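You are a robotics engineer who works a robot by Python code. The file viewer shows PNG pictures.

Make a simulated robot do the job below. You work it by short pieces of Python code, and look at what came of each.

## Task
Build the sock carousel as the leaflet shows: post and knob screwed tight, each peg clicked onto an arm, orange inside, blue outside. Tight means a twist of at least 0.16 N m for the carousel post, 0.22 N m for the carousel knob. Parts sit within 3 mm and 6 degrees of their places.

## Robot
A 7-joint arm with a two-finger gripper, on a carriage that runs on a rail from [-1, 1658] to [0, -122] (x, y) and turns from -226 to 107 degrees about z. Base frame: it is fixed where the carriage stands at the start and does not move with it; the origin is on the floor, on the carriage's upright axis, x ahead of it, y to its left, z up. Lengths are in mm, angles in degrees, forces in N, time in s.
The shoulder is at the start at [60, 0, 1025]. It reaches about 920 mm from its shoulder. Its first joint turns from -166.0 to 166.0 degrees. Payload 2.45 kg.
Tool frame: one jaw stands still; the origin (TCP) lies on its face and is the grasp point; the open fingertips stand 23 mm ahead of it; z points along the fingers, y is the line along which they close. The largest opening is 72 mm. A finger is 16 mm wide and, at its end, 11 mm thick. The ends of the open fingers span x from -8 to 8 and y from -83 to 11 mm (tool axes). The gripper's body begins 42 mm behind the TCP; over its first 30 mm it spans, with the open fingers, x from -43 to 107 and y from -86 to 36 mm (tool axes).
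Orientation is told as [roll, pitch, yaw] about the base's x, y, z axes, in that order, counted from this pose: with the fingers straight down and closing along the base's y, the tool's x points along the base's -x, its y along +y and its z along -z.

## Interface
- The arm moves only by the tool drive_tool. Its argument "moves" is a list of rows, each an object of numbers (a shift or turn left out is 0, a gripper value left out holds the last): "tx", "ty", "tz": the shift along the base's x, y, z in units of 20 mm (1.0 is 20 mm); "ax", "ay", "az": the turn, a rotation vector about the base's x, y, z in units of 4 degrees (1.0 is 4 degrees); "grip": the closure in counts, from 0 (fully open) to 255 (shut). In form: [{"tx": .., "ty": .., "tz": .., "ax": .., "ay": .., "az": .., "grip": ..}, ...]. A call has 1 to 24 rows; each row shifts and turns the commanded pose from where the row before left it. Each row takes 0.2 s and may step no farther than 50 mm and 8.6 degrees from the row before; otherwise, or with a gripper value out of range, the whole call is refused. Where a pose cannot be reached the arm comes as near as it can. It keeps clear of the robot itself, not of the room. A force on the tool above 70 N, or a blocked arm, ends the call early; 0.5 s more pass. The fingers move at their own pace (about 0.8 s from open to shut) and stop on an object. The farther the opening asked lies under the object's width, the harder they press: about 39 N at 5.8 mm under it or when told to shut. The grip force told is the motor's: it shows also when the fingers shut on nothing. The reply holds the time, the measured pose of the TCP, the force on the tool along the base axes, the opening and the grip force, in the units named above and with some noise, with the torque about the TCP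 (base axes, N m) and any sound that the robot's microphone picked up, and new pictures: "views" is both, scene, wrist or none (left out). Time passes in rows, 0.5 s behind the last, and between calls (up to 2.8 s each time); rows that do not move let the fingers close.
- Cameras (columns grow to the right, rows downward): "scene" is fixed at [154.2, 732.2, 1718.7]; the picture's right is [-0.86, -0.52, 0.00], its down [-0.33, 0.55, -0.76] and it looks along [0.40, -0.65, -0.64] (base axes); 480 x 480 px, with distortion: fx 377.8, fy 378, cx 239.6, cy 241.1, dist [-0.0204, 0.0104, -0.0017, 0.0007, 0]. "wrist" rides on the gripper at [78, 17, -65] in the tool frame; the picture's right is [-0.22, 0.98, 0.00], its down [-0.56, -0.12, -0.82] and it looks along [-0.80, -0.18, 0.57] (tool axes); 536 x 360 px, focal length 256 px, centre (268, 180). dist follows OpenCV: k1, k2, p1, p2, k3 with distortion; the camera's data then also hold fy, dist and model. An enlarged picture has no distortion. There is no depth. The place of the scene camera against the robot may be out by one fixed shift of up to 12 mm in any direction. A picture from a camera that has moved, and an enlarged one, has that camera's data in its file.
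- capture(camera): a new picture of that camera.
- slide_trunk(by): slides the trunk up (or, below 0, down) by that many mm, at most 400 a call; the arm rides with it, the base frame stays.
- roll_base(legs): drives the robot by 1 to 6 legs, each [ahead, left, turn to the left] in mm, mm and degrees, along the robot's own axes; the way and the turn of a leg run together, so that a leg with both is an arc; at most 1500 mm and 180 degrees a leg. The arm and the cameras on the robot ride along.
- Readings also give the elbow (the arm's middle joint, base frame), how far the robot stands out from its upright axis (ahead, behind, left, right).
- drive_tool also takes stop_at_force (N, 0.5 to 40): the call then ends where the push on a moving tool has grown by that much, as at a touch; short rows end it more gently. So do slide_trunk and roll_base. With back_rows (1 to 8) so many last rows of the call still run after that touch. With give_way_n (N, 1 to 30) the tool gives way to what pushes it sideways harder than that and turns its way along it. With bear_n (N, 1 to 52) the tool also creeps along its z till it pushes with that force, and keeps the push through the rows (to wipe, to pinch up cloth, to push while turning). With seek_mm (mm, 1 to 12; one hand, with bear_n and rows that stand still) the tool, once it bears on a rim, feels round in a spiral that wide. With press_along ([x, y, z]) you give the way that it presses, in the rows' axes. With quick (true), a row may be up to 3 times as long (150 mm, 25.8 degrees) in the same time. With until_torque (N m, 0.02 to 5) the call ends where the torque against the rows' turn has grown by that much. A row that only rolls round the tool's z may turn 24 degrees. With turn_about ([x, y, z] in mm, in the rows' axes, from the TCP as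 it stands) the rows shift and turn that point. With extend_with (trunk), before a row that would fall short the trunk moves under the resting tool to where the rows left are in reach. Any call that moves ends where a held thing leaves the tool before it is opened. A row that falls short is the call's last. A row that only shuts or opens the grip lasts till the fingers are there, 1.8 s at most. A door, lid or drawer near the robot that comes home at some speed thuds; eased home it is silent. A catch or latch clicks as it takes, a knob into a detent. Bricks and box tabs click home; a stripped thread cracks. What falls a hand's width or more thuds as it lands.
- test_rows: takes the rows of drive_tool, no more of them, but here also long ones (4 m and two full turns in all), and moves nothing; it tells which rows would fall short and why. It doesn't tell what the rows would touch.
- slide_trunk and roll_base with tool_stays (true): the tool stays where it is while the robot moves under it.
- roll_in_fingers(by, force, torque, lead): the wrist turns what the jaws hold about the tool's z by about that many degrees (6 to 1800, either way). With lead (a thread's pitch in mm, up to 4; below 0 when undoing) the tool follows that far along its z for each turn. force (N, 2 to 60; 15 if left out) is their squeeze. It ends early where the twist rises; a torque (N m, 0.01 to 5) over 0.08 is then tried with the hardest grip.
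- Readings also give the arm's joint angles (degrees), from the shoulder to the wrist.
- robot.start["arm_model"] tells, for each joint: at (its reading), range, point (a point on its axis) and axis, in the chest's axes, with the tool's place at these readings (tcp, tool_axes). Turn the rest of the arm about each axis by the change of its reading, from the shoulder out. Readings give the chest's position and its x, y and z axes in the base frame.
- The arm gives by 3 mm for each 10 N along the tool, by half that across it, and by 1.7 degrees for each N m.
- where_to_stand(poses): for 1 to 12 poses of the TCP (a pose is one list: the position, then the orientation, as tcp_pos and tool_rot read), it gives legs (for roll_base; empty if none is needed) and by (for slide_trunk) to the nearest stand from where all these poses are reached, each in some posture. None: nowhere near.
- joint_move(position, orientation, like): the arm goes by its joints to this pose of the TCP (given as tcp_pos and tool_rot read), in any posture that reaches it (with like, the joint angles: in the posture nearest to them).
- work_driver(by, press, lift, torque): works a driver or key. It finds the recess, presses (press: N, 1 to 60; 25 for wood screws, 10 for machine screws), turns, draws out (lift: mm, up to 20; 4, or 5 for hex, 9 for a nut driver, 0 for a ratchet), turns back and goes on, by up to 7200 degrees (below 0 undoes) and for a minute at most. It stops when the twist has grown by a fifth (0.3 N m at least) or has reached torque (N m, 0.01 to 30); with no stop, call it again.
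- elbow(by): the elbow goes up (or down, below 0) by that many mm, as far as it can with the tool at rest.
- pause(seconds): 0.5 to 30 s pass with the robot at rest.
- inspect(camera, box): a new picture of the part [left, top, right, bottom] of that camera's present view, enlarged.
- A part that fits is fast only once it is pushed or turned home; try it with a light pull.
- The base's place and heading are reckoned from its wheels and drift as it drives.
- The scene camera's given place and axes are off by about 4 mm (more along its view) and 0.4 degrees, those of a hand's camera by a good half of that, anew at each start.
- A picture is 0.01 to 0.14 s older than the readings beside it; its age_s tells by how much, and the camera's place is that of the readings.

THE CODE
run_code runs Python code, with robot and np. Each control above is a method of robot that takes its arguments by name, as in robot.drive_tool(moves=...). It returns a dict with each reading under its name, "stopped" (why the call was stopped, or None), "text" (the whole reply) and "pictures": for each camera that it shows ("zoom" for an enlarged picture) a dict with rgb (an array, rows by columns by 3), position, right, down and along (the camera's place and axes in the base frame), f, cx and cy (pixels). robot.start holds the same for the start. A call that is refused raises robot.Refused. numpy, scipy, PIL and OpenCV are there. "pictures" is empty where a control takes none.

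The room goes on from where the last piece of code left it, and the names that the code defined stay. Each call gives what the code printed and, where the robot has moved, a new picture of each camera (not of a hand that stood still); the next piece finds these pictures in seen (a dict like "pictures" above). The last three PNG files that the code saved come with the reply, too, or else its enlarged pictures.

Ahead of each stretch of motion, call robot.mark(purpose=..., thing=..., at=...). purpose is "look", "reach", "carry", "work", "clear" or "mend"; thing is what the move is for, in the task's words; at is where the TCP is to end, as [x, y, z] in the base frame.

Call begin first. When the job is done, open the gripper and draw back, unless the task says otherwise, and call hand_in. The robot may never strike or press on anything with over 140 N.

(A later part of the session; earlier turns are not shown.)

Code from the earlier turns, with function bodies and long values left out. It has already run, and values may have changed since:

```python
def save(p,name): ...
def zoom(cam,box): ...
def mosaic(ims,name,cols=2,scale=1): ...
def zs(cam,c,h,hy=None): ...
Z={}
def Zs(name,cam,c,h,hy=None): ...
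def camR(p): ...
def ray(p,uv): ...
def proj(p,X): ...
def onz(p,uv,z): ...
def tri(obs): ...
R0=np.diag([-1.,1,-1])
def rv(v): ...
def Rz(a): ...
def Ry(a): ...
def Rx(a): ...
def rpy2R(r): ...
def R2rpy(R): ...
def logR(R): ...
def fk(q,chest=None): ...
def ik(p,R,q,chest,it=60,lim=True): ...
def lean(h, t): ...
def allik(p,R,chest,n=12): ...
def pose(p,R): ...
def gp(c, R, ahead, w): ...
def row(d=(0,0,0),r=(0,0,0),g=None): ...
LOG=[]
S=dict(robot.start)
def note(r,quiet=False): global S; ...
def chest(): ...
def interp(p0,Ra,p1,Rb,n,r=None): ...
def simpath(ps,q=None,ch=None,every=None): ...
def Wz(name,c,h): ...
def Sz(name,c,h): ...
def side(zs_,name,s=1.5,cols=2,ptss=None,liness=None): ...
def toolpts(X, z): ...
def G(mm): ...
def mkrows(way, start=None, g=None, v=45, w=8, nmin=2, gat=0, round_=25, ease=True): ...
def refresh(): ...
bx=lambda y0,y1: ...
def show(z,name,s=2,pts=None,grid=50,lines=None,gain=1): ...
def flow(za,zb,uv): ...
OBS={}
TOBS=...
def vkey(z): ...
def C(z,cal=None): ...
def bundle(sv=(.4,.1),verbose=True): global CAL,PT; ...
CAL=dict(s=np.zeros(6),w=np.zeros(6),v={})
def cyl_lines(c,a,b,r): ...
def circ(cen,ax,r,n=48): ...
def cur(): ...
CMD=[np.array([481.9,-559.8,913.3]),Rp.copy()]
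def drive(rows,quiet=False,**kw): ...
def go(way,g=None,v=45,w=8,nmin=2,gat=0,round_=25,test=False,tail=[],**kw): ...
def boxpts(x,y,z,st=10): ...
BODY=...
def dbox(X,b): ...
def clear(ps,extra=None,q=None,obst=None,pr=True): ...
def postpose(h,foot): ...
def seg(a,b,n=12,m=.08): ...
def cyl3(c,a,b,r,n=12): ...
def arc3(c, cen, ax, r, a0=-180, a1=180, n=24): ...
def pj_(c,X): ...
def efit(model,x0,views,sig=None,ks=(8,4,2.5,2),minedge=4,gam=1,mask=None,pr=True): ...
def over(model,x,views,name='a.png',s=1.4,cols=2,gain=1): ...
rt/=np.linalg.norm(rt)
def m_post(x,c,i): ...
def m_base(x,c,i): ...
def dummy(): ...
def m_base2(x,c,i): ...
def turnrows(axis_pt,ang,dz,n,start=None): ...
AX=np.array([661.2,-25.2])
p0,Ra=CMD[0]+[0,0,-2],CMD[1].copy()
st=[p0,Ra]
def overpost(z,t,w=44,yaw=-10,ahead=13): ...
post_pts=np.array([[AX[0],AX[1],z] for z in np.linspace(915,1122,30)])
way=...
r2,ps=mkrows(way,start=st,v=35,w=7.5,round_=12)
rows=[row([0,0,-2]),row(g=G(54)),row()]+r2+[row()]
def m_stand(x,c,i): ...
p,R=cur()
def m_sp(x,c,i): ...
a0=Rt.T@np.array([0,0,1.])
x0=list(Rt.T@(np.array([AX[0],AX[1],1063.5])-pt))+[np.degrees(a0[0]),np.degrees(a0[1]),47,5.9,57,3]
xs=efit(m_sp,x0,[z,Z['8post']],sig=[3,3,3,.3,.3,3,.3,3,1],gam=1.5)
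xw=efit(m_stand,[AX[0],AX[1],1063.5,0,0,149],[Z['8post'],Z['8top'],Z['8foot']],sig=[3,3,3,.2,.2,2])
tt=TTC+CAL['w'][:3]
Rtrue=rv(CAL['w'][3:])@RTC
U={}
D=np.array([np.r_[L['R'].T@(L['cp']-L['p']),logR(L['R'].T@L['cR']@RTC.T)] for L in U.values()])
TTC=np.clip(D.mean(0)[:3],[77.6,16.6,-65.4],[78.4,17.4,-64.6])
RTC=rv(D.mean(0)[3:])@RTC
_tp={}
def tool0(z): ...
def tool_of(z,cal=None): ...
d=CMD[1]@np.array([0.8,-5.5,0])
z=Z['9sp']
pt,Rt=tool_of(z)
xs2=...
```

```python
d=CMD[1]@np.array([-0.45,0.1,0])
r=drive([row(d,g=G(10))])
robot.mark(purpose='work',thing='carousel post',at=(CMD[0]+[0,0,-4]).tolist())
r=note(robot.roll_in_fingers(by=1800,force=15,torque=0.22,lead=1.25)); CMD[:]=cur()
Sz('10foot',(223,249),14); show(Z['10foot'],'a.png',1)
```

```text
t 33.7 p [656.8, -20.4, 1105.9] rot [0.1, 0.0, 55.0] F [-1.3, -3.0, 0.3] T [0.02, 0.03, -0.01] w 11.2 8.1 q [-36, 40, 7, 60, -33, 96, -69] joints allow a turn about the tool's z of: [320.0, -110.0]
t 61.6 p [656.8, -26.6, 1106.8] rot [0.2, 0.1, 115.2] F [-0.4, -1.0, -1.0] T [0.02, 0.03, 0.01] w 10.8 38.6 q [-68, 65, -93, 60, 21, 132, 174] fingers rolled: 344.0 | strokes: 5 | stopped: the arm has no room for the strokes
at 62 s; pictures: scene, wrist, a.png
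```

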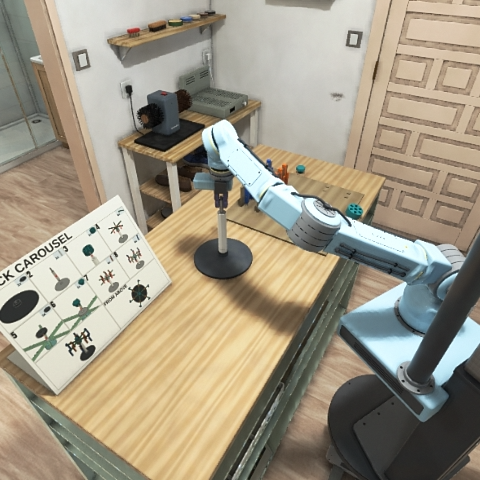

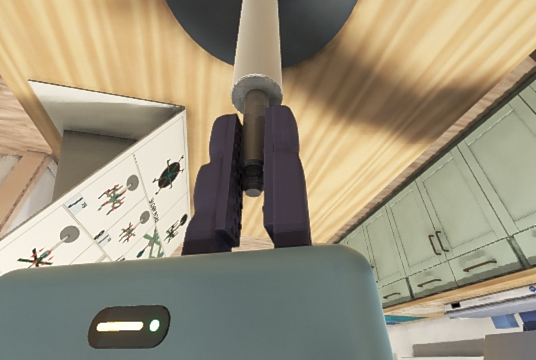

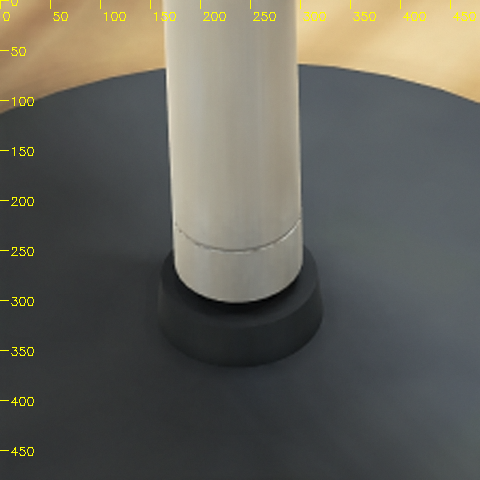

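```python
print(r['text'])
def m_gap(x,c,i):
    B=np.array([AX[0],AX[1],910.])+rt*x[0]+[0,0,x[1]]; up=np.array([0,0,1.])
    F=B+up*x[2]+rt*x[3]
    return [arc3(c,B,up,16,-70,70),arc3(c,B-up*10,up,17,-70,70),arc3(c,F,up,13.02,-80,80)]+cyl3(c,F+up*2,F+up*40,13.02)
for n in ('7foot','8foot','10foot'): g=efit(m_gap,[0,0,4.5,0],[Z[n]],ks=(6,4,2),minedge=2,gam=1.5)
Wz('10sp',(250,135),95); z=Z['10sp']; pt,Rt=tool_of(z)
def m_sp2(x,c,i):
    F=pt+Rt@x[:3]; A=Rt@np.array([np.radians(x[3]),np.radians(x[4]),-1.])
    return cyl3(c,F-A*100,F-A*3,13)+[arc3(c,F,A,13,-100,100),arc3(c,F+A*55.82,A,2.95,100,260,12)]+cyl3(c,F+A*49,F+A*53,3.85,5)
xs3=efit(m_sp2,[0,-5.4,44,-.1,0],[z],sig=[3,3,3,.3,.3],gam=1.5)
mosaic([show(z,None,1.2,pts=pj_(C(z),np.concatenate(m_sp2(xs3,C(z),0))),gain=1.3),show(Z['10foot'],None,.9,pts=pj_(C(Z['10foot']),np.concatenate(m_gap(g,C(Z['10foot']),0))),gain=1.5)],'a.png')
```

```text
clock: 61.6
tcp_pos: [656.8, -26.6, 1106.8]
tool_rot: [0.2, 0.1, 115.2]
force: [-0.4, -1.0, -1.0]
torque: [0.02, 0.03, 0.01]
grip_width: 10.8
grip_force: 38.6
joint angles: [-68.3, 65.4, -92.7, 60.3, 21.3, 131.5, 173.7]
elbow: [357.8, 61.8, 1196.0]
trunk travel left (down, up): [-507.0, 83.0]
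robot x, y, heading: [0.6, -122.3, -28.3]
stands out: [615.0, 1039.0, 1812.0, 245.0]
chest position: [-0.7, -119.7, 1023.2]
chest axes: [[0.8835, -0.4685, 0.0], [0.4685, 0.8835, 0.0], [0.0, 0.0, 1.0]]
fingers rolled: 344.0
strokes: 5
stopped: the arm has no room for the strokes
fit [-0.43 -0.01  5.52  0.07] n 96 / 96 med 0.17 in 0.97
fit [-0.42 -0.04  5.21  0.07] n 94 / 96 med 0.21 in 0.98
fit [-0.62  0.01  4.2   0.11] n 88 / 96 med 0.2 in 1.0
fit [-3.11 -5.4  45.07  2.89  0.52] n 45 / 70 med 0.34 in 0.8
at 62 s; pictures: a.png
```

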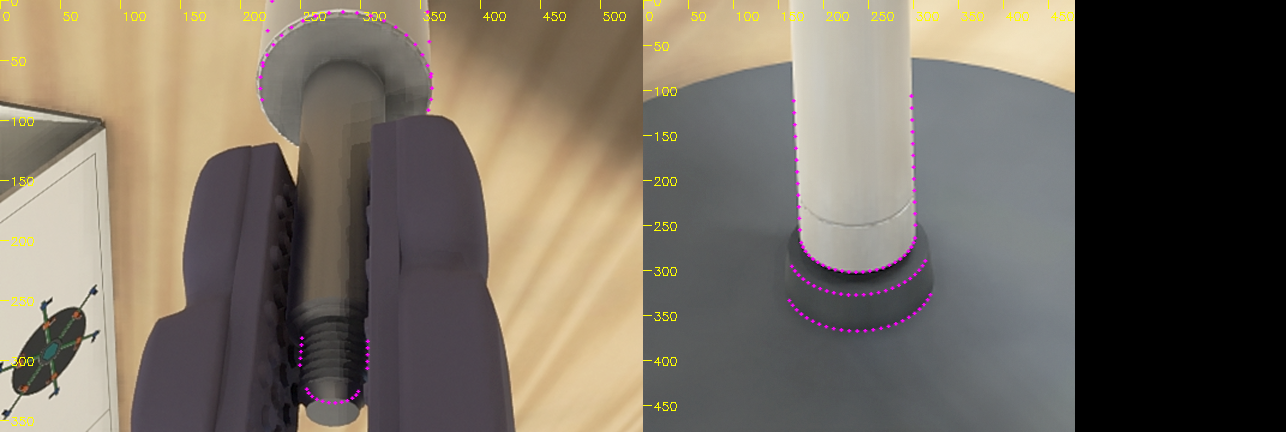

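```python
xs3=efit(m_sp2,[-0.7,-5.4,42.3,-.1,0],[z],sig=[3,3,3,.3,.3],gam=1.5,ks=(5,3,2))
z=Z['9sp']; pt,Rt=tool_of(z); efit(m_sp2,[-0.7,-5.4,42.3,-.1,0],[z],sig=[3,3,3,.3,.3],gam=1.5,ks=(5,3,2))
z=Z['8sp']; pt,Rt=tool_of(z); efit(m_sp2,[1,-11.4,42.3,-.1,0],[z],sig=[3,3,3,.3,.3],gam=1.5,ks=(5,3,2))
def rollrows(axis_pt,start,ang,n,off0,off1,dz=0,ex=0):
    # roll about the vertical through axis_pt; off = distance of the fixed jaw from the axis (from off0 to off1)
    p,R=start; rows=[]; ps=[]; pp=p.copy(); Rl=R
    wt=np.ones(n); wt[0]=.5; wt[-1]=.4; wt[-2]=.8; u=np.cumsum(wt)/wt.sum()
    for k in range(n):
        Rn=Rz(ang*u[k])@R; o=off0[k] if hasattr(off0,'__len__') else off0+(off1-off0)*u[k]
        pn=np.array([axis_pt[0],axis_pt[1],p[2]+dz*u[k]])+Rn[:,1]*o+Rn[:,0]*ex
        rows.append(row(pn-pp,logR(Rn@Rl.T))); pp=pn; Rl=Rn; ps.append((pn,Rn))
    return rows,ps
p,R=cur(); print(p-R[:,1]*5.4+R[:,0]*xs3[0])
Rv=Rz(115.2)@R0
rows,ps=rollrows(p-R[:,1]*5.4,(p,Rv),330,16,9.5,9.5); simpath(ps,every=4)
print(robot.test_rows(moves=rows)['text'])
```

```text
fit [-0.88 -5.08 42.21 -0.14  0.03] n 46 / 70 med 0.14 in 0.93
fit [-0.62 -5.53 42.01 -0.11  0.03] n 51 / 70 med 0.21 in 0.94
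fit [  1.05 -11.46  41.74  -0.07   0.06] n 51 / 70 med 0.12 in 0.98
[ 661.58  -24.18 1106.46]
   0 [-69.  63. -90.  61.  20. 128. 165.] 0.0 0.0 maxstep 9
   4 [-63.  53. -62.  57.   9. 111.  95.] 0.0 0.0 maxstep 18
   8 [-55.  47. -37.  55.  -6. 103.  20.] 0.0 0.0 maxstep 19
   12 [-47.  41. -14.  60. -20.  96. -58.] 0.0 0.0 maxstep 20
   15 [ -41.   39.   -3.   62.  -27.   95. -103.] 0.0 0.0 maxstep 20
every row is in reach
at 62 s; pictures: scene, wrist
```

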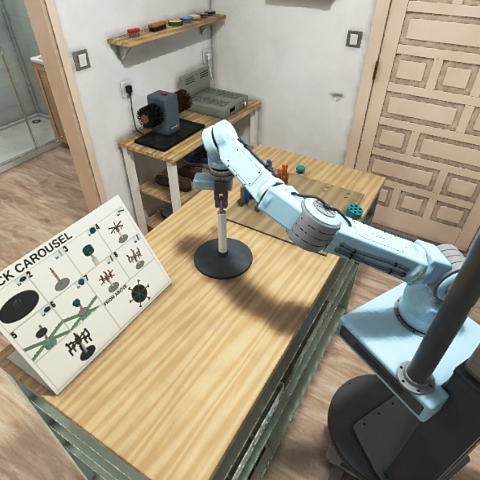

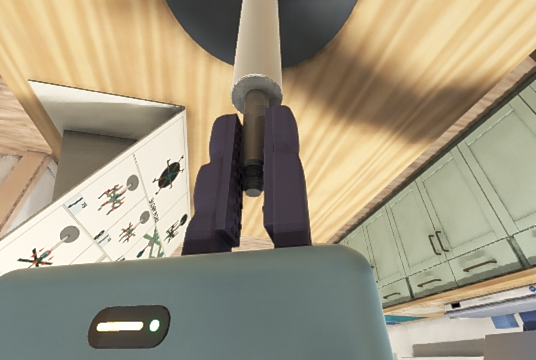

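```python
def yaw(R): return R2rpy(R)[2]
axc=CMD[0]-CMD[1][:,1]*5.4-CMD[1][:,0]*0.6
def backstroke(ang,n):
    offs=np.full(n,10.5); offs[0]=9; offs[-1]=5.8; offs[-2]=8
    rows,ps=rollrows(axc,CMD,ang,n,offs,None,ex=.6)
    return [row(g=G(22))]+rows+[row(g=G(8.2))]
rows=backstroke(395,21); print(len(rows))
robot.mark(purpose='work',thing='carousel post',at=[657,-29,1106])
r=drive(rows+[row()])
def spfit(name='sp',x0=[-0.7,-5.4,42.3,0,0]):
    global pt,Rt
    z=Wz(name,(250,135),95); pt,Rt=tool_of(z); return efit(m_sp2,x0,[z],sig=[3,3,3,.3,.3],gam=1.5,ks=(5,3,2))
xs3=spfit(); dummy()
```

```text
23
Traceback (most recent call last):
  File "code40", line 10, in <module>
    r=drive(rows+[row()])
  File "code20", line 7, in drive
    r=note(robot.drive_tool(moves=ch,**kw),quiet)
           ~~~~~~~~~~~~~~~~^^^^^^^^^^^^^^^
Refused: row 2 steps farther than a row can; nothing moved
at 62 s; pictures: scene, wrist
```

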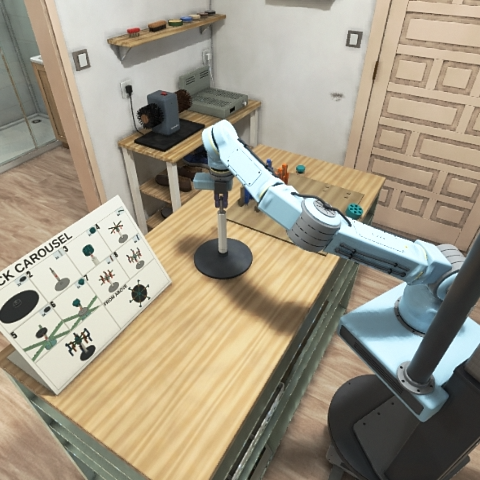

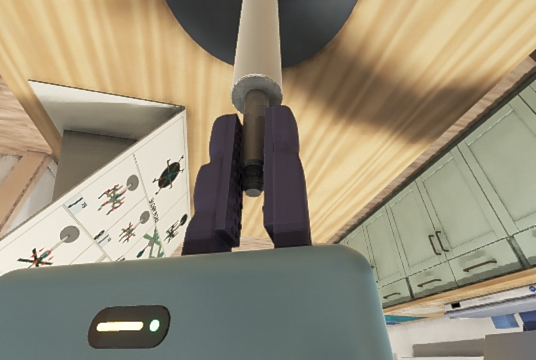

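```python
def drive(rows,quiet=False,**kw):
    r=None
    for i in range(0,len(rows),24):
        ch=rows[i:i+24]
        r=note(robot.drive_tool(moves=ch,**kw),quiet)
        if r['stopped'] or any(k in kw for k in ('bear_n','give_way_n')):
            CMD[:]=cur()
            if r['stopped']: break
        else:
            ta=CMD[1].T@np.array(kw.get('turn_about',[0,0,0]),float); pp=CMD[0]+CMD[1]@ta
            for o in ch:
                pp=pp+20*np.array([o.get(k,0) for k in ('tx','ty','tz')]); CMD[1]=rv(4*np.array([o.get(k,0) for k in ('ax','ay','az')]))@CMD[1]
            CMD[0]=pp-CMD[1]@ta
    return r
def rolls(ang,n):
    wt=np.ones(n); wt[0]=.5; wt[-1]=.4; wt[-2]=.8; return [row(r=[0,0,ang*w/wt.sum()]) for w in wt]
def backstroke(ang,n,half=5.6,gopen=22,gshut=8.2,ex=.6,dz=-.5,gap=5):
    R=CMD[1]; R2=Rz(ang)@R
    rows=[row(g=G(gopen)),row(R[:,1]*gap)]+rolls(ang,n)+[row(-R2[:,1]*gap+[0,0,dz]),row(g=G(gshut))]
    return drive(rows,turn_about=(-R[:,1]*(half+gap)-R[:,0]*ex).tolist())
r=backstroke(395,20,half=5.4)
def spfit(name='sp',x0=[-0.7,-5.4,42.3,0,0]):
    global pt,Rt
    z=Wz(name,(250,135),95); pt,Rt=tool_of(z); return efit(m_sp2,x0,[z],sig=[3,3,3,.3,.3],gam=1.5,ks=(5,3,2))
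xs3=spfit(); dummy(); print(cur()[0]-CMD[0])
```

```text
Traceback (most recent call last):
  File "code41", line 22, in <module>
    r=backstroke(395,20,half=5.4)
  File "code41", line 21, in backstroke
    return drive(rows,turn_about=(-R[:,1]*(half+gap)-R[:,0]*ex).tolist())
  File "code41", line 6, in drive
    r=note(robot.drive_tool(moves=ch,**kw),quiet)
           ~~~~~~~~~~~~~~~~^^^^^^^^^^^^^^^
Refused: row 4 steps farther than a row can; nothing moved
at 62 s; pictures: scene, wrist
```

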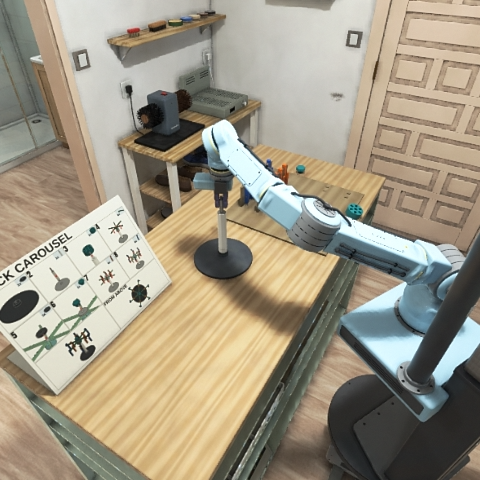

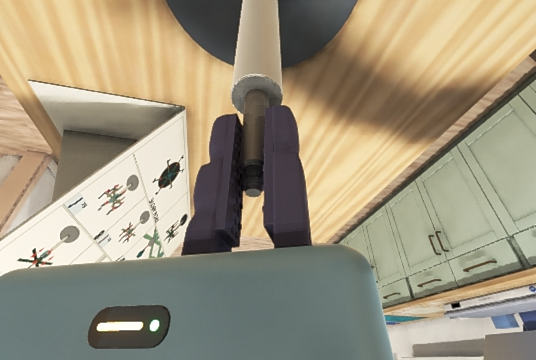

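```python
def backstroke(ang,n,half=5.6,gopen=22,gshut=8.2,ex=.6,dz=-.5,gap=5):
    R=CMD[1]; R2=Rz(ang)@R
    rows=[row(g=G(gopen)),row(R[:,1]*gap)]+rolls(ang,n)+[row(-R2[:,1]*gap+[0,0,dz]),row(g=G(gshut))]
    return drive(rows,turn_about=(-R[:,1]*(half+gap)-R[:,0]*ex).tolist(),quick=True)
def spfit(name='sp',x0=[-0.7,-5.4,42.3,0,0]):
    global pt,Rt
    z=Wz(name,(250,135),95); pt,Rt=tool_of(z); return efit(m_sp2,x0,[z],sig=[3,3,3,.3,.3],gam=1.5,ks=(5,3,2))
r=backstroke(395,20,half=5.4)
xs3=spfit(); dummy(); print(cur()[0]-CMD[0])
```

```text
t 67.0 p [658.9, -30.1, 1106.1] rot [0.2, 0.3, 150.1] F [-1.0, 0.0, 0.3] T [0.01, 0.0, 0.08] w 11.2 14.9 q [-34, 41, 10, 60, -35, 95, -164] joints allow a turn about the tool's z of: [360.0, -10.0]
fit [-1.35 -5.45 43.33 -0.03 -0.22] n 46 / 70 med 0.29 in 0.85
[-1.   -0.56 -0.03]
at 67 s; pictures: scene, wrist, a.png
```

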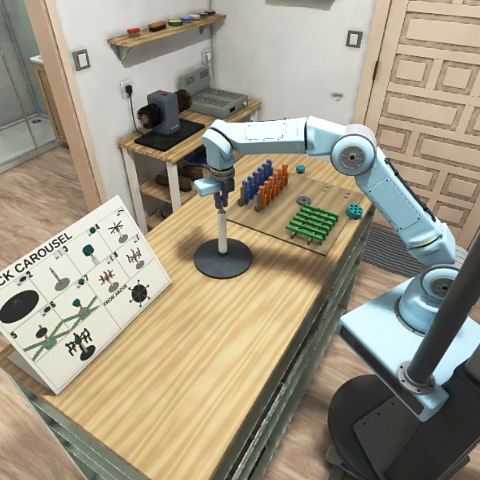

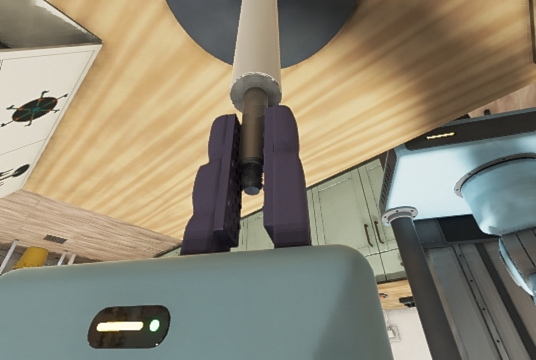

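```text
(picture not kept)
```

```python
def stroke(ang,n,half=5.55,ex=.9,tq=.2,dz=-.6):
    R=CMD[1]; rows=rolls(ang,n)
    for o in rows: o['tz']=dz/n/20
    return drive(rows+[row()],turn_about=(-R[:,1]*half-R[:,0]*ex).tolist(),until_torque=tq)
def gapfit():
    return efit(m_gap,[-.5,0,GAP,0],[Sz('gap',(223,249),14)],ks=(6,4,2),minedge=2,gam=1.5)
r=stroke(-320,22); GAP=3.1; g=gapfit(); xs3=spfit(); dummy()
```

```text
t 71.9 p [663.9, -28.4, 1105.0] rot [0.1, -0.2, -170.4] F [-4.4, -2.7, -0.4] T [0.05, 0.13, 0.03] w 11.2 17.3 q [-66, 56, -72, 59, 14, 115, 115] joints allow a turn about the tool's z of: [100.0, -330.0]
fit [-0.59 -0.02  3.13  0.08] n 88 / 96 med 0.19 in 0.92
fit [-1.15 -5.44 42.87 -0.02  0.08] n 46 / 70 med 0.62 in 0.65
at 72 s; pictures: scene, wrist, a.png
```

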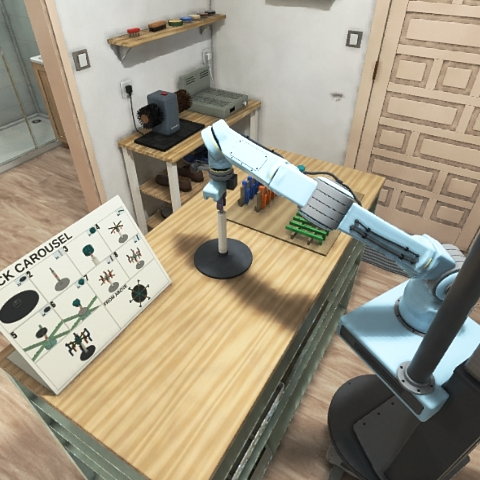

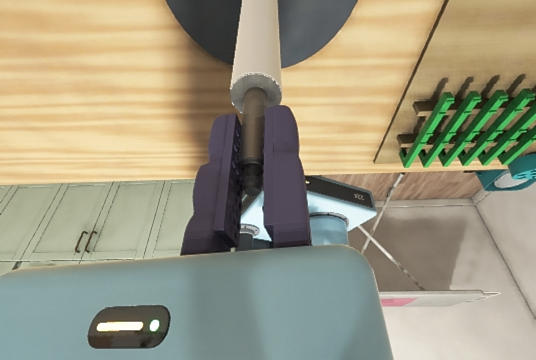

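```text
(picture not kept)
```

```python
Wz('11arms',(465,130),70); Wz('11matc',(385,150),45)
for k in range(2):
    r=backstroke(320,17,half=5.55,ex=.9)
    if r['stopped']: break
    r=stroke(-320,22)
    GAP-=1.1; g=gapfit(); GAP=g[2]
    if r['stopped']: break
side([Z['11arms'],Z['11matc']],'a.png',1.4)
```

```text
t 77.4 p [660.6, -29.4, 1105.1] rot [0.3, -0.1, 150.2] F [1.6, 0.2, -0.2] T [-0.03, 0.09, 0.01] w 11.2 18.2 q [-34, 41, 11, 60, -36, 96, -164] joints allow a turn about the tool's z of: [360.0, -10.0]
t 82.2 p [663.8, -30.3, 1103.8] rot [0.0, 0.0, -170.3] F [3.9, 1.4, 0.7] T [0.05, -0.05, -0.01] w 11.2 17.9 q [-66, 56, -71, 59, 14, 114, 116] joints allow a turn about the tool's z of: [100.0, -330.0]
fit [-0.6   0.02  1.97  0.12] n 91 / 96 med 0.25 in 0.9
t 87.7 p [658.7, -29.7, 1104.0] rot [0.2, 0.1, 150.1] F [-0.2, -0.2, 0.5] T [-0.01, -0.03, -0.03] w 11.2 17.6 q [-34, 41, 10, 60, -36, 96, -164] joints allow a turn about the tool's z of: [360.0, -10.0]
t 92.4 p [664.2, -29.9, 1103.1] rot [0.0, -0.2, -170.3] F [-2.8, -0.4, 0.8] T [0.14, 0.05, 0.05] w 11.2 17.1 q [-65, 56, -70, 58, 13, 114, 116] joints allow a turn about the tool's z of: [100.0, -330.0]
fit [-0.55 -0.    0.92  0.03] n 90 / 96 med 0.26 in 0.91
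at 92 s; pictures: scene, wrist, a.png
```

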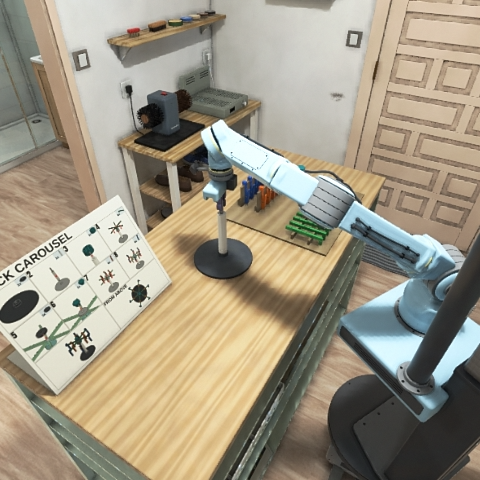

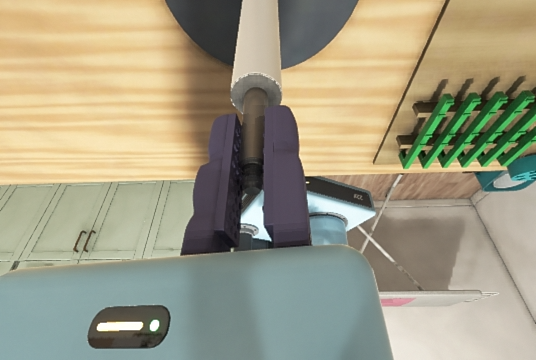

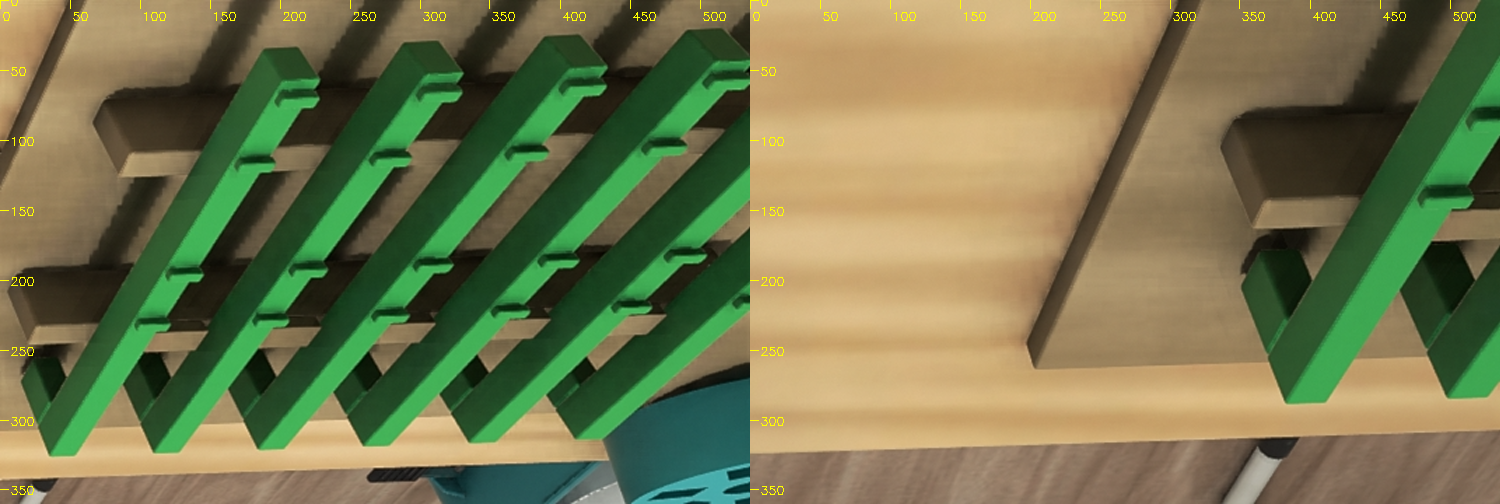

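```python
r=backstroke(320,17,half=5.55,ex=.9)
r=stroke(-300,23,tq=.11,dz=-.4)
GAP=0.1; g=gapfit(); show(Z['gap'],'a.png',1,gain=1.4)
```

```text
t 97.4 p [660.8, -30.1, 1103.3] rot [0.3, 0.2, 150.0] F [0.6, 0.3, -0.1] T [0.04, -0.03, 0.01] w 11.2 17.7 q [-34, 41, 11, 60, -36, 96, -163] joints allow a turn about the tool's z of: [360.0, -10.0]
t 99.3 p [656.9, -24.0, 1102.7] rot [0.0, 0.0, 75.7] F [-0.3, -1.1, 1.2] T [0.01, 0.02, -0.08] w 11.2 21.1 q [-42, 40, -5, 61, -25, 94, -94] joints allow a turn about the tool's z of: [340.0, -90.0] | stopped in row 8: the torque grew by the amount asked; the commanded pose is now the measured one
fit [-0.55  0.01  0.65  0.05] n 83 / 96 med 0.16 in 0.96
at 99 s; pictures: scene, wrist, a.png
```

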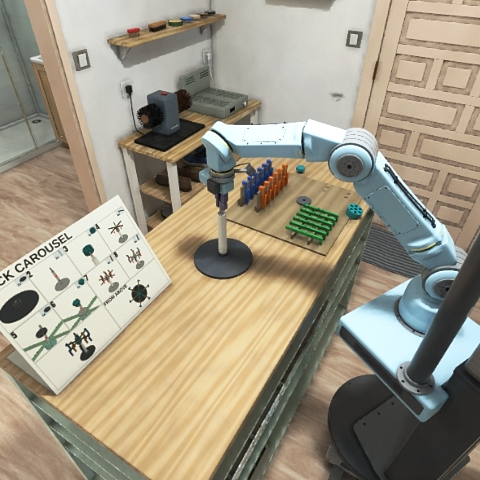

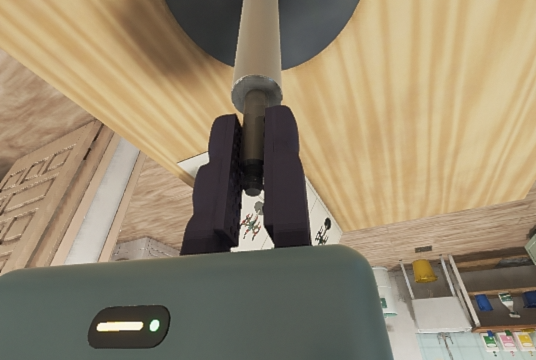

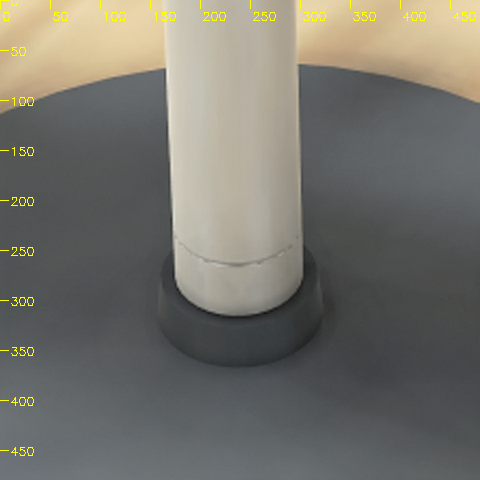

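```python
r=stroke(-230,23,tq=.18,dz=-.5)
GAP=0.1; g=gapfit(); show(Z['gap'],'a.png',1,gain=1.4)
```

```text
t 100.2 p [656.9, -24.0, 1102.7] rot [0.0, -0.1, 71.5] F [0.6, 0.4, 0.6] T [-0.01, -0.02, 0.03] w 10.9 21.1 q [-42, 40, -5, 61, -25, 94, -90] joints allow a turn about the tool's z of: [340.0, -90.0] | stopped in row 3: the torque grew by the amount asked; the commanded pose is now the measured one
fit [-0.56  0.    0.65  0.05] n 83 / 96 med 0.19 in 0.96
at 100 s; pictures: scene, wrist, a.png
```

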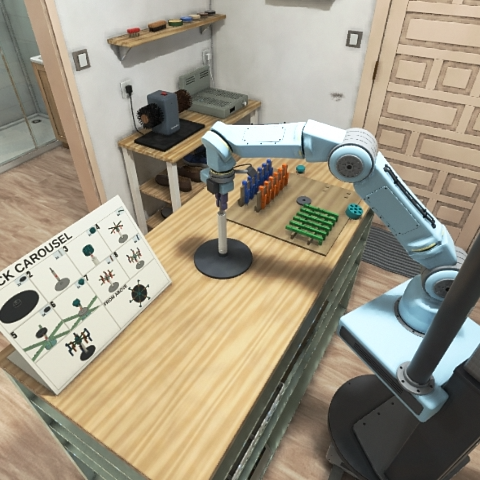

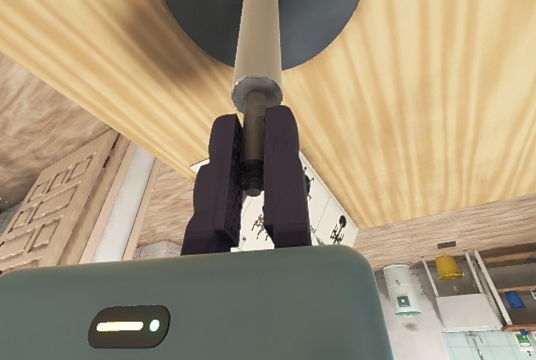

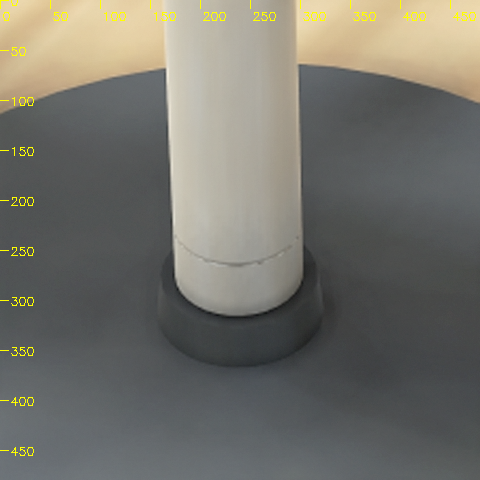

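```python
r=drive([row(g=255),row(),row()])
def nudge(ang,n,half=5.4,ex=.9,**kw):
    R=CMD[1]; return drive([row(r=[0,0,ang/n])]*n+[row(),row()],turn_about=(-R[:,1]*half-R[:,0]*ex).tolist(),**kw)
r=nudge(-3,4)
```

```text
t 100.9 p [657.0, -24.0, 1102.7] rot [0.0, -0.1, 71.6] F [1.4, -0.1, 0.2] T [0.02, -0.01, 0.01] w 10.9 39.3 q [-42, 40, -5, 61, -25, 94, -90] mean force: [0.2, 0.08, 0.11] | joints allow a turn about the tool's z of: [340.0, -90.0]
t 102.4 p [657.0, -23.7, 1102.7] rot [0.0, -0.1, 69.2] F [-0.2, 0.2, 1.9] T [-0.03, -0.01, 0.21] w 10.9 38.9 q [-42, 40, -6, 61, -25, 94, -88] mean force: [-0.36, -0.38, -0.09] | joints allow a turn about the tool's z of: [340.0, -90.0]
at 102 s; pictures: scene, wrist
```

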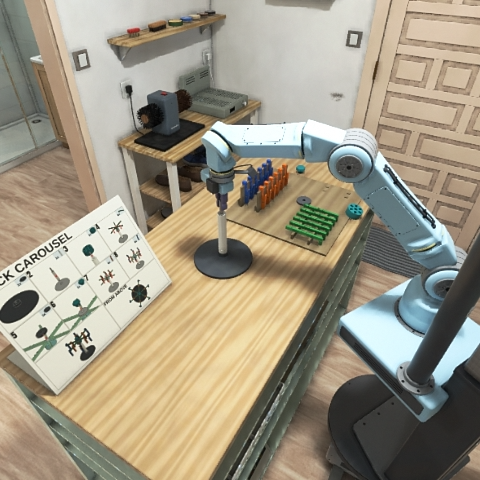

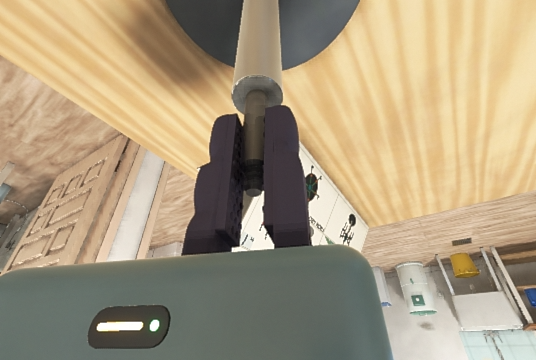

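```python
r=nudge(-2.5,3)
r=note(robot.pause(seconds=0.5))
```

```text
t 103.5 p [657.1, -23.6, 1102.7] rot [0.0, -0.1, 66.6] F [0.3, 0.7, -0.1] T [-0.01, 0.01, 0.26] w 10.9 38.7 q [-43, 40, -6, 61, -24, 94, -86] mean force: [0.43, 0.44, -0.1] | joints allow a turn about the tool's z of: [330.0, -100.0]
t 104.0 p [657.1, -23.6, 1102.7] rot [0.0, -0.1, 66.6] F [-0.4, 0.3, -0.3] T [0.02, 0.07, 0.21] w 10.9 39.0 q [-43, 40, -6, 61, -24, 94, -86] mean force: [-0.08, 0.51, 0.14]
at 104 s; pictures: scene, wrist
```

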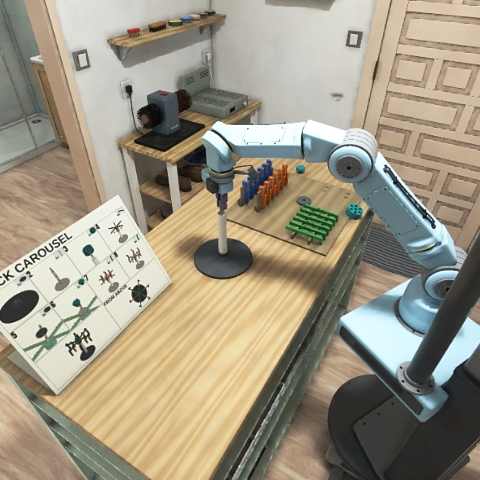

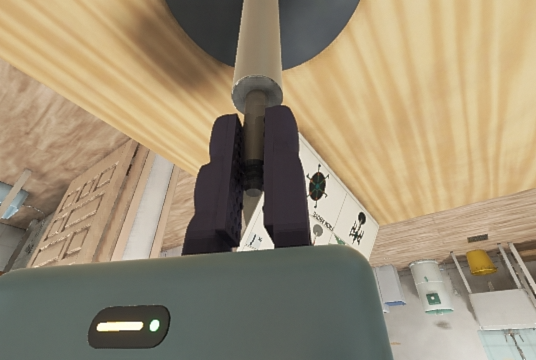

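```python
z=Z['11arms']
for i,uv in enumerate([(62,455.5),(166.5,452.5),(271,449),(377,445.5),(483,441.5)]): OBS['armend%d'%i].append((z,np.array(uv)/1.4))
OBS['matc2'].append((Z['11matc'],((1036.5-750)/1.4,368.5/1.4))); OBS['matc2b'].append((Z['11matc'],((1027-750)/1.4,343/1.4)))
# tip of the post: seen from the scene and from the hand
z=Z['8sp']; OBS['tip8']=[(z,(460.5/1.8,620/1.8))]
TOBS.append(([-0.9,-5.55,42.87+149.2],Z['gap'],None,Z['11arms'],.4)); TOBS.pop(); OBS.pop('tip8')
sd=bundle(verbose=False)
for n in ['stud','matcorner','matc2','matc2b','hub','wash','knob','armend0','armend4','armrid0','o0','o5']: print(n,PT[n])
for k,v in CAL['v'].items(): print(np.array(k),v)
def hubframe(x):
    return np.array(x[:3]),rv([x[3],x[4],0])@Rz(x[5])
HD=dict(R=28,ri=12,ro=24,w=4.2,h=34,rh=6.3)
def sockets(o,R,ri,ro,w,ks=range(6),n=6):
    L=[]
    for k in ks:
        Q=R@Rz(60*k); cn=[o+Q@np.array(v) for v in ([ri,-w,0],[ro,-w,0],[ro,w,0],[ri,w,0])]
        L+=[seg(cn[j],cn[(j+1)%4],n,.15) for j in range(4)]
    return L
def m_hub(x,c,i):
    o,R=hubframe(x); up=R[:,2]
    return sockets(o,R,x[6],x[7],x[8])+[arc3(c,o,up,x[9],-175,175,48),arc3(c,o,up,x[10],-175,175,20),arc3(c,o-up*x[11],up,x[9],-60,60,20)]
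x0=list(PT['hub'])+[0,-8,-8,12,24,4,28,6.3,30]
over(m_hub,x0,[Z['s_hub'],Z['1hub']],s=1.3)
```

```text
scene [ -0.51 -12.86  -5.79   0.04   0.15  -0.17] +- [2.39 1.27 2.68 0.08 0.11 0.09]
wrist [-1.32  0.65  0.39 -0.05  0.11 -0.02] +- [0.41 0.57 0.49 0.09 0.11 0.1 ]
stud [661.45 -23.86 918.46]
matcorner [ 380.69 -621.47  887.24]
matc2 [ 379.96 -202.64  887.31]
matc2b [ 379.79 -202.71  880.33]
hub [ 371.06 -467.02  912.04]
wash [ 565.01 -445.26  895.94]
knob [ 674.12 -658.03  903.88]
armend0 [ 408.81 -237.36  920.74]
armend4 [ 409.09 -357.46  920.81]
armrid0 [ 539.27 -236.82  922.68]
o0 [ 685.39 -316.74  985.67]
o5 [ 685.57 -506.42  985.63]
[ 113.3 -371.7 1210.4] [ 0.13 -0.16  0.07 -0.11  0.01  0.03]
[ 439.  -546.  1004.8] [-0.11  0.1   0.16  0.06  0.   -0.01]
[ 476.2 -548.9 1064.6] [-0.01 -0.06  0.01 -0.03 -0.08 -0.  ]
[ 625.3 -123.   983.5] [-0.12  0.05 -0.14 -0.    0.    0.  ]
[ 741.4  -33.6 1169.7] [ 0.12  0.1  -0.08 -0.02 -0.13 -0.09]
at 104 s; pictures: a.png
```

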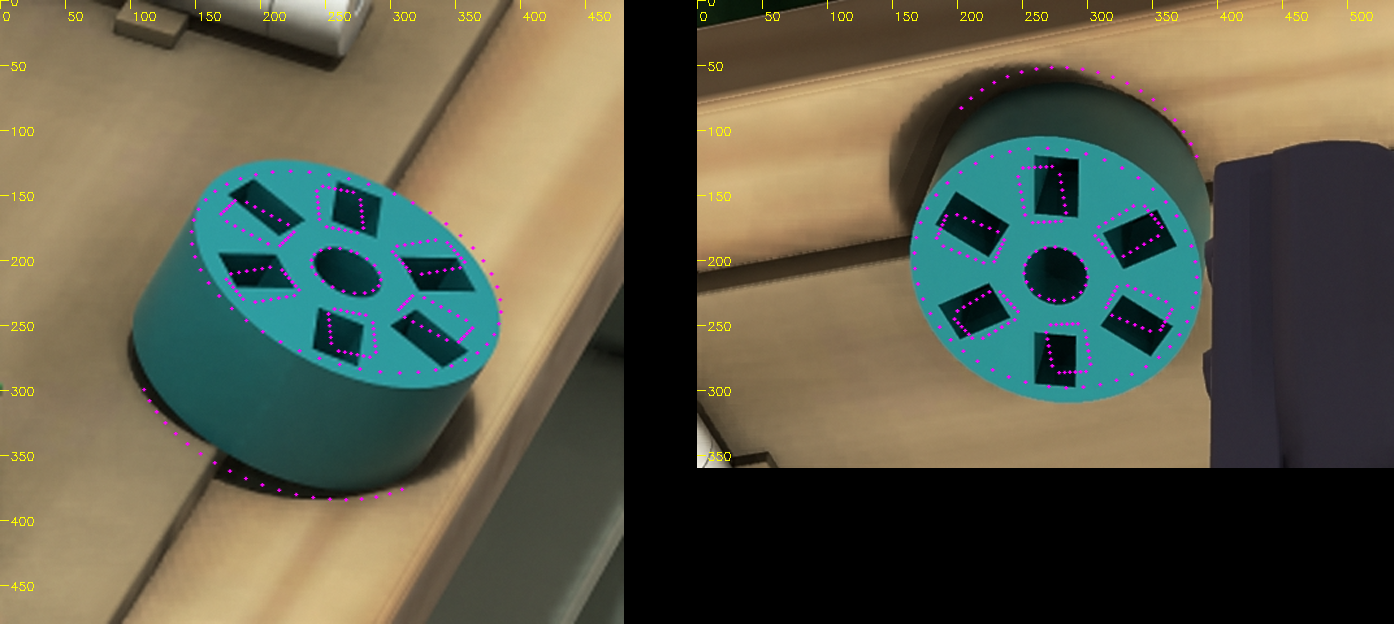

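```python
x0=list(PT['hub'])+[0,-15,-16,12,24,4,28,6.3,27]
xh=efit(m_hub,x0,[Z['s_hub'],Z['1hub']],ks=(10,8,5,3,2)); over(m_hub,xh,[Z['s_hub'],Z['1hub']],s=1.3)
```

```text
fit [ 371.47 -467.14  912.06   -0.04  -15.1   -15.93   13.01   24.98    4.22   29.01    6.29   26.15] n 389 / 464 med 0.18 in 0.75
at 104 s; pictures: a.png
```

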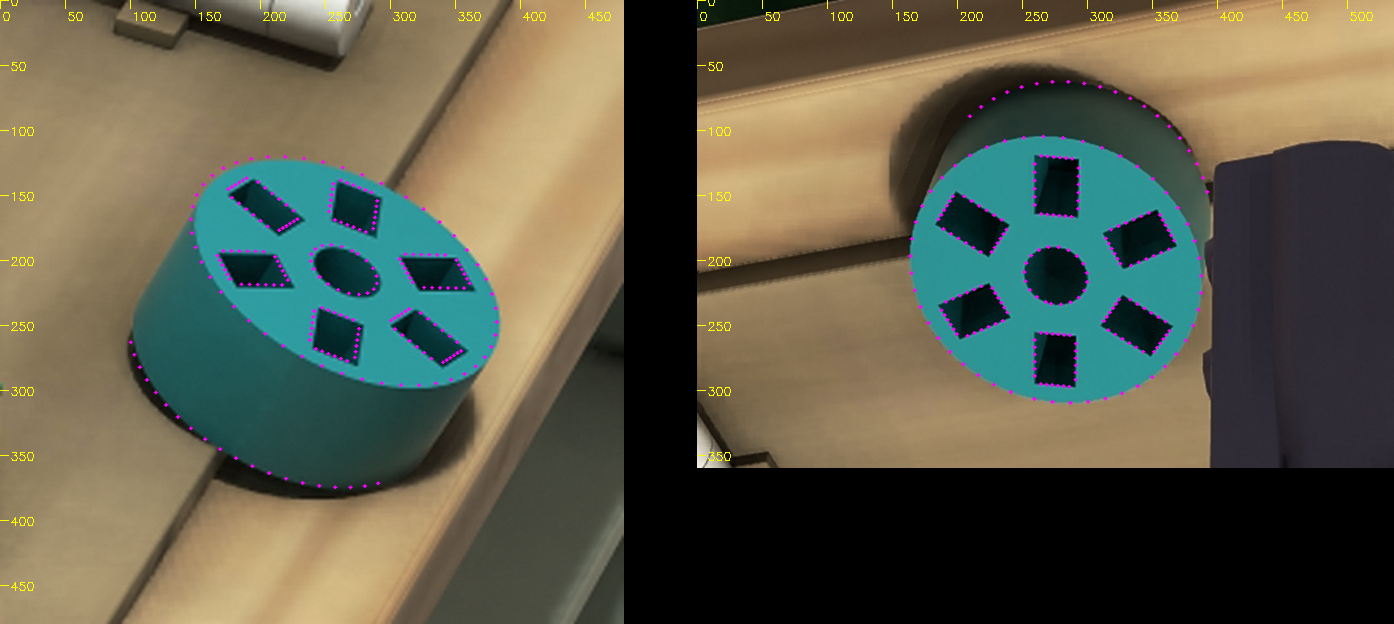

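```python
AX=np.array([661.8,-24.5]); ZS=1059.8
robot.mark(purpose='clear',thing='carousel post',at=(CMD[0]+[0,0,80]).tolist())
r=drive([row(g=G(24)),row(CMD[1][:,1]*5,g=0)])
r=note(robot.slide_trunk(by=80)); CMD[:]=cur(); print(S['chest position'],S['trunk travel left (down, up)'])
oh,Rh=hubframe(xh); Rg=Ry(xh[4])@R0
hubg=gp(oh,Rg,5,58); print(hubg)
pre=hubg+Rg[:,1]*6-Rg[:,2]*55
way=[(np.array([470,-330,1120]),Rz(20)@Ry(-8)@R0),(pre-Rg[:,2]*45,Rg),(pre,Rg)]
rows,ps=mkrows(way,start=CMD,round_=40); clear(ps); print(len(rows))
robot.mark(purpose='reach',thing='hub',at=pre.tolist())
r=drive(rows+[row(),row()]); print(cur()[0]-CMD[0])
def Wat(name,X,h):
    c=pj_(C(dict(S['w'],cam='w')),np.atleast_2d(np.array(X,float)))[0]; return Wz(name,(round(c[0]),round(c[1])),h)
def Sat(name,X,h):
    c=proj(C(dict(robot.start['pictures']['scene'],cam='s')),X)[0]; return Sz(name,c,h)
z=Wat('12hub',oh,150)
def m_hub6(x,c,i): return m_hub(np.r_[x,13.0,25.0,4.22,29.0,6.3,26.1],c,i)
xh2=efit(m_hub6,xh[:6],[z],ks=(8,5,3,2)); over(m_hub6,xh2,[z],s=1.4,cols=1)
```

```text
t 105.3 p [652.1, -21.7, 1101.9] rot [0.1, 0.0, 66.2] F [0.2, -0.3, 0.3] T [0.01, 0.0, 0.0] w 72.0 0.1 q [-43, 40, -6, 62, -24, 94, -85] joints allow a turn about the tool's z of: [330.0, -100.0]
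t 106.8 p [651.6, -21.8, 1180.3] rot [0.1, 0.0, 66.2] F [-0.2, -0.2, 0.0] T [-0.02, -0.04, 0.03] w 72.0 0.1 q [-43, 40, -6, 62, -24, 94, -85] 
[-0.3, -120.7, 1103.3] [-586.0, 4.0]
[ 370.17 -438.14  916.88]
{} [  17.   30.   -4.  130.   50.   19. -105.]
15
t 110.4 p [355.9, -432.6, 971.4] rot [-0.1, -15.1, -0.1] F [-0.7, 0.0, -0.5] T [0.02, -0.03, 0.01] w 72.0 0.1 q [16, 30, -5, 130, 48, 20, -104] mean force: [0.09, -0.24, -0.75] | joints allow a turn about the tool's z of: [320.0, -180.0]
[ 0.37 -0.07  1.27]
fit [ 370.85 -466.4   911.61    0.07  -15.08  -16.  ] n 228 / 232 med 0.12 in 0.98
at 110 s; pictures: scene, wrist, a.png
```

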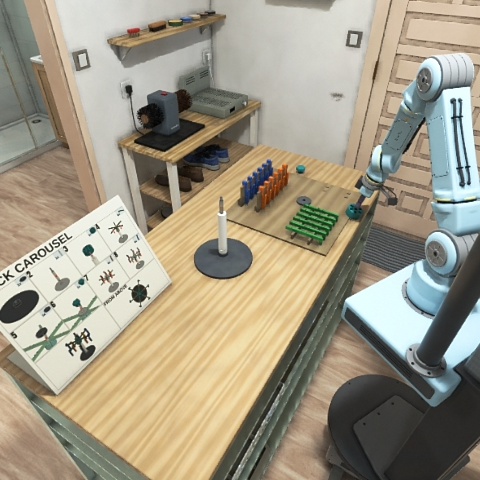

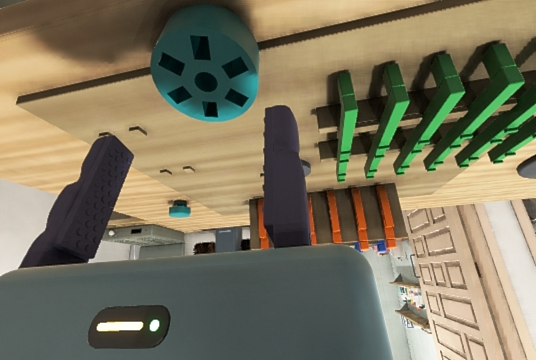

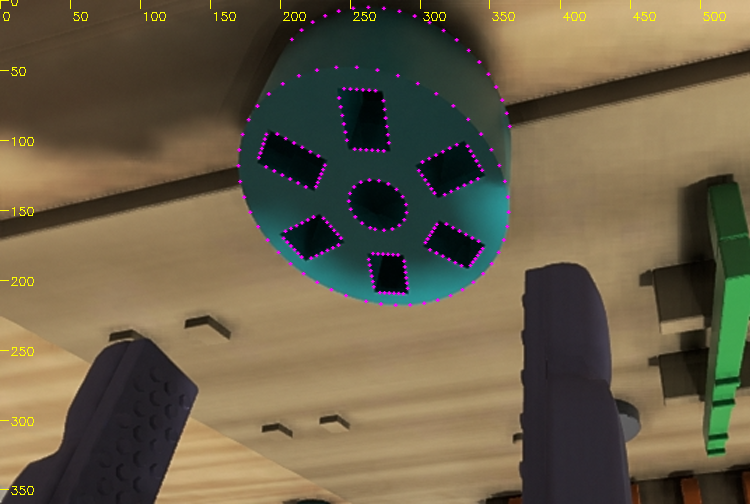

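```python
Wz('12arms',(425,110),111)
oh,Rh=hubframe(xh2); hubg=gp(oh,Rg,5,57.2)
bias=(cur()[0]-CMD[0])*.6
robot.mark(purpose='reach',thing='hub',at=hubg.tolist())
r=go([(hubg-bias+Rg[:,1]*6-Rg[:,2]*12,Rg),(hubg-bias+Rg[:,1]*5,Rg),(hubg-bias,Rg)],v=18,round_=3,tail=[row(g=255),row()])
z=Wz('13hub',(200,150),150); pt,Rt=tool_of(z)
def m_hubtop(x,c,i):
    o,R=hubframe(x); up=R[:,2]
    return sockets(o,R,13,25,4.22)+[arc3(c,o,up,29,-60,60,20),arc3(c,o,up,6.3,-175,175,20)]
xh3=efit(m_hubtop,xh2,[z],ks=(8,5,3,2),gam=1.5); over(m_hubtop,xh3,[z],s=1.2,cols=1,gain=1.4)
o,Rh=hubframe(xh3); HUBT=Rt.T@(o-pt); HUBR=Rt.T@Rh; print(HUBT,np.degrees(HUBR[:2,2]))
```

```text
t 112.7 p [367.7, -439.5, 918.8] rot [-0.1, -15.1, -0.1] F [0.7, -0.1, 0.1] T [-0.01, 0.04, -0.01] w 56.9 38.3 q [25, 38, 7, 128, 58, 9, -110] mean force: [-0.07, 0.01, 0.0] | joints allow a turn about the tool's z of: [310.0, -190.0]
   rows 7 err [-0.7  -1.69  2.57] [-0.02 -0.01 -0.04]
fit [ 369.44 -467.53  912.57    0.1   -14.48  -16.55] n 174 / 184 med 0.08 in 1.0
[  0.67 -28.08   5.71] [-0.63 -0.12]
at 113 s; pictures: scene, wrist, a.png
```

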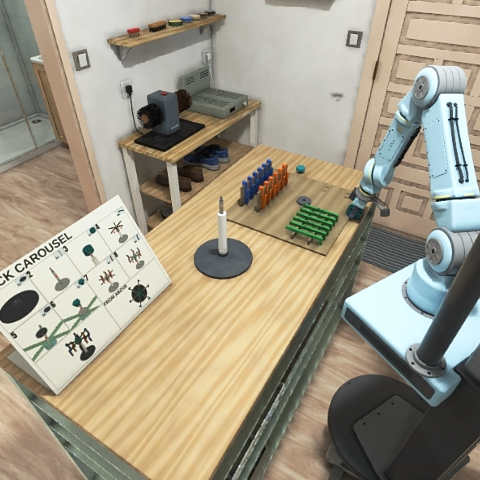

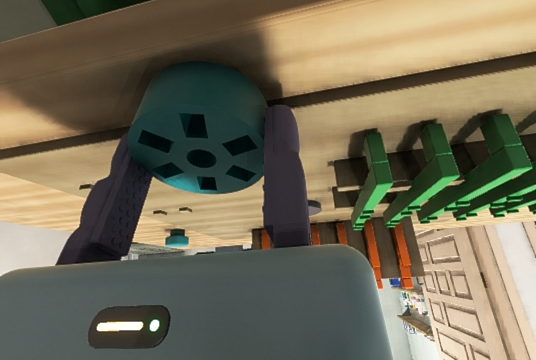

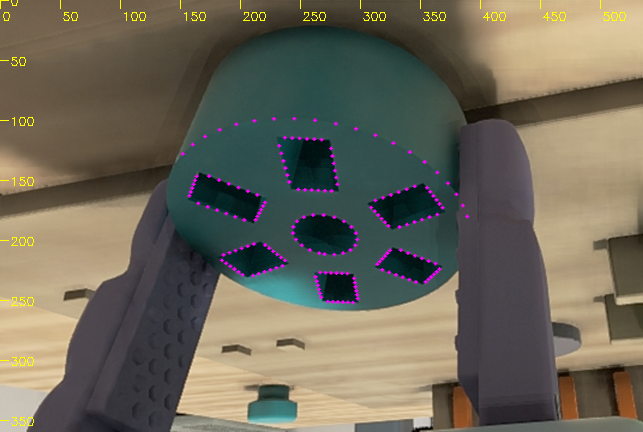

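```python
def hubpose(top,yw=0):
    R=Rz(yw)@HUBR.T; return np.array(top,float)-R@HUBT,R
pf,Rf=hubpose([AX[0],AX[1],1115.6+10+26]); print(R2rpy(Rf))
p0=CMD[0]
way=[(p0+[-5,0,70],CMD[1]),(np.array([480,-300,1110]),Rz(6)@Ry(-6)@R0),(pf+[-25,-50,25],Rf),(pf,Rf)]
rows,ps=mkrows(way,start=CMD,round_=35); clear(ps[2:]); print(len(rows))
robot.mark(purpose='carry',thing='hub',at=pf.tolist())
r=drive(rows+[row(),row()]); print(cur()[0]-CMD[0],logR(cur()[1]@CMD[1].T))
z=Wz('14hub',(200,120),160); pt,Rt=tool_of(z)
o=pt+Rt@HUBT; Rh=Rt@HUBR; e=logR(Rh@Rz(0).T)
xh4=efit(m_hubtop,list(o)+list(e),[z],ks=(6,4,2),gam=1.5)
zs_=Sat('14s',[AX[0],AX[1],1115],18)
def m_post2(x,c,i):
    F=np.array(x[:3]); A=np.array([0,0,1.])
    return cyl3(c,F-A*100,F-A*3,13)+[arc3(c,F,A,13,-100,100)]+cyl3(c,F+A*3,F+A*25,5.95,8)
over(lambda x,c,i:m_post2(x,c,i)+m_hubtop(xh4,c,i),[AX[0],AX[1],ZS],[z,zs_],s=1.3,gain=1.3)
```

```text
[-0.12 -0.63 16.53]
{} [-55.  43. -25.  64. -10.  91. -40.]
16
t 116.6 p [657.7, 3.2, 1158.4] rot [-0.3, -1.0, 16.1] F [0.6, 0.0, -0.6] T [0.01, 0.0, -0.02] w 56.9 38.4 q [-54, 43, -24, 63, -10, 91, -39] mean force: [0.12, -0.05, -0.52] | joints allow a turn about the tool's z of: [280.0, -150.0]
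[2.37 0.02 0.89] [-0.02 -0.41 -0.42]
fit [ 664.16  -24.53 1152.43   -0.01   -0.42   -0.44] n 177 / 184 med 0.16 in 1.0
at 117 s; pictures: scene, wrist, a.png
```

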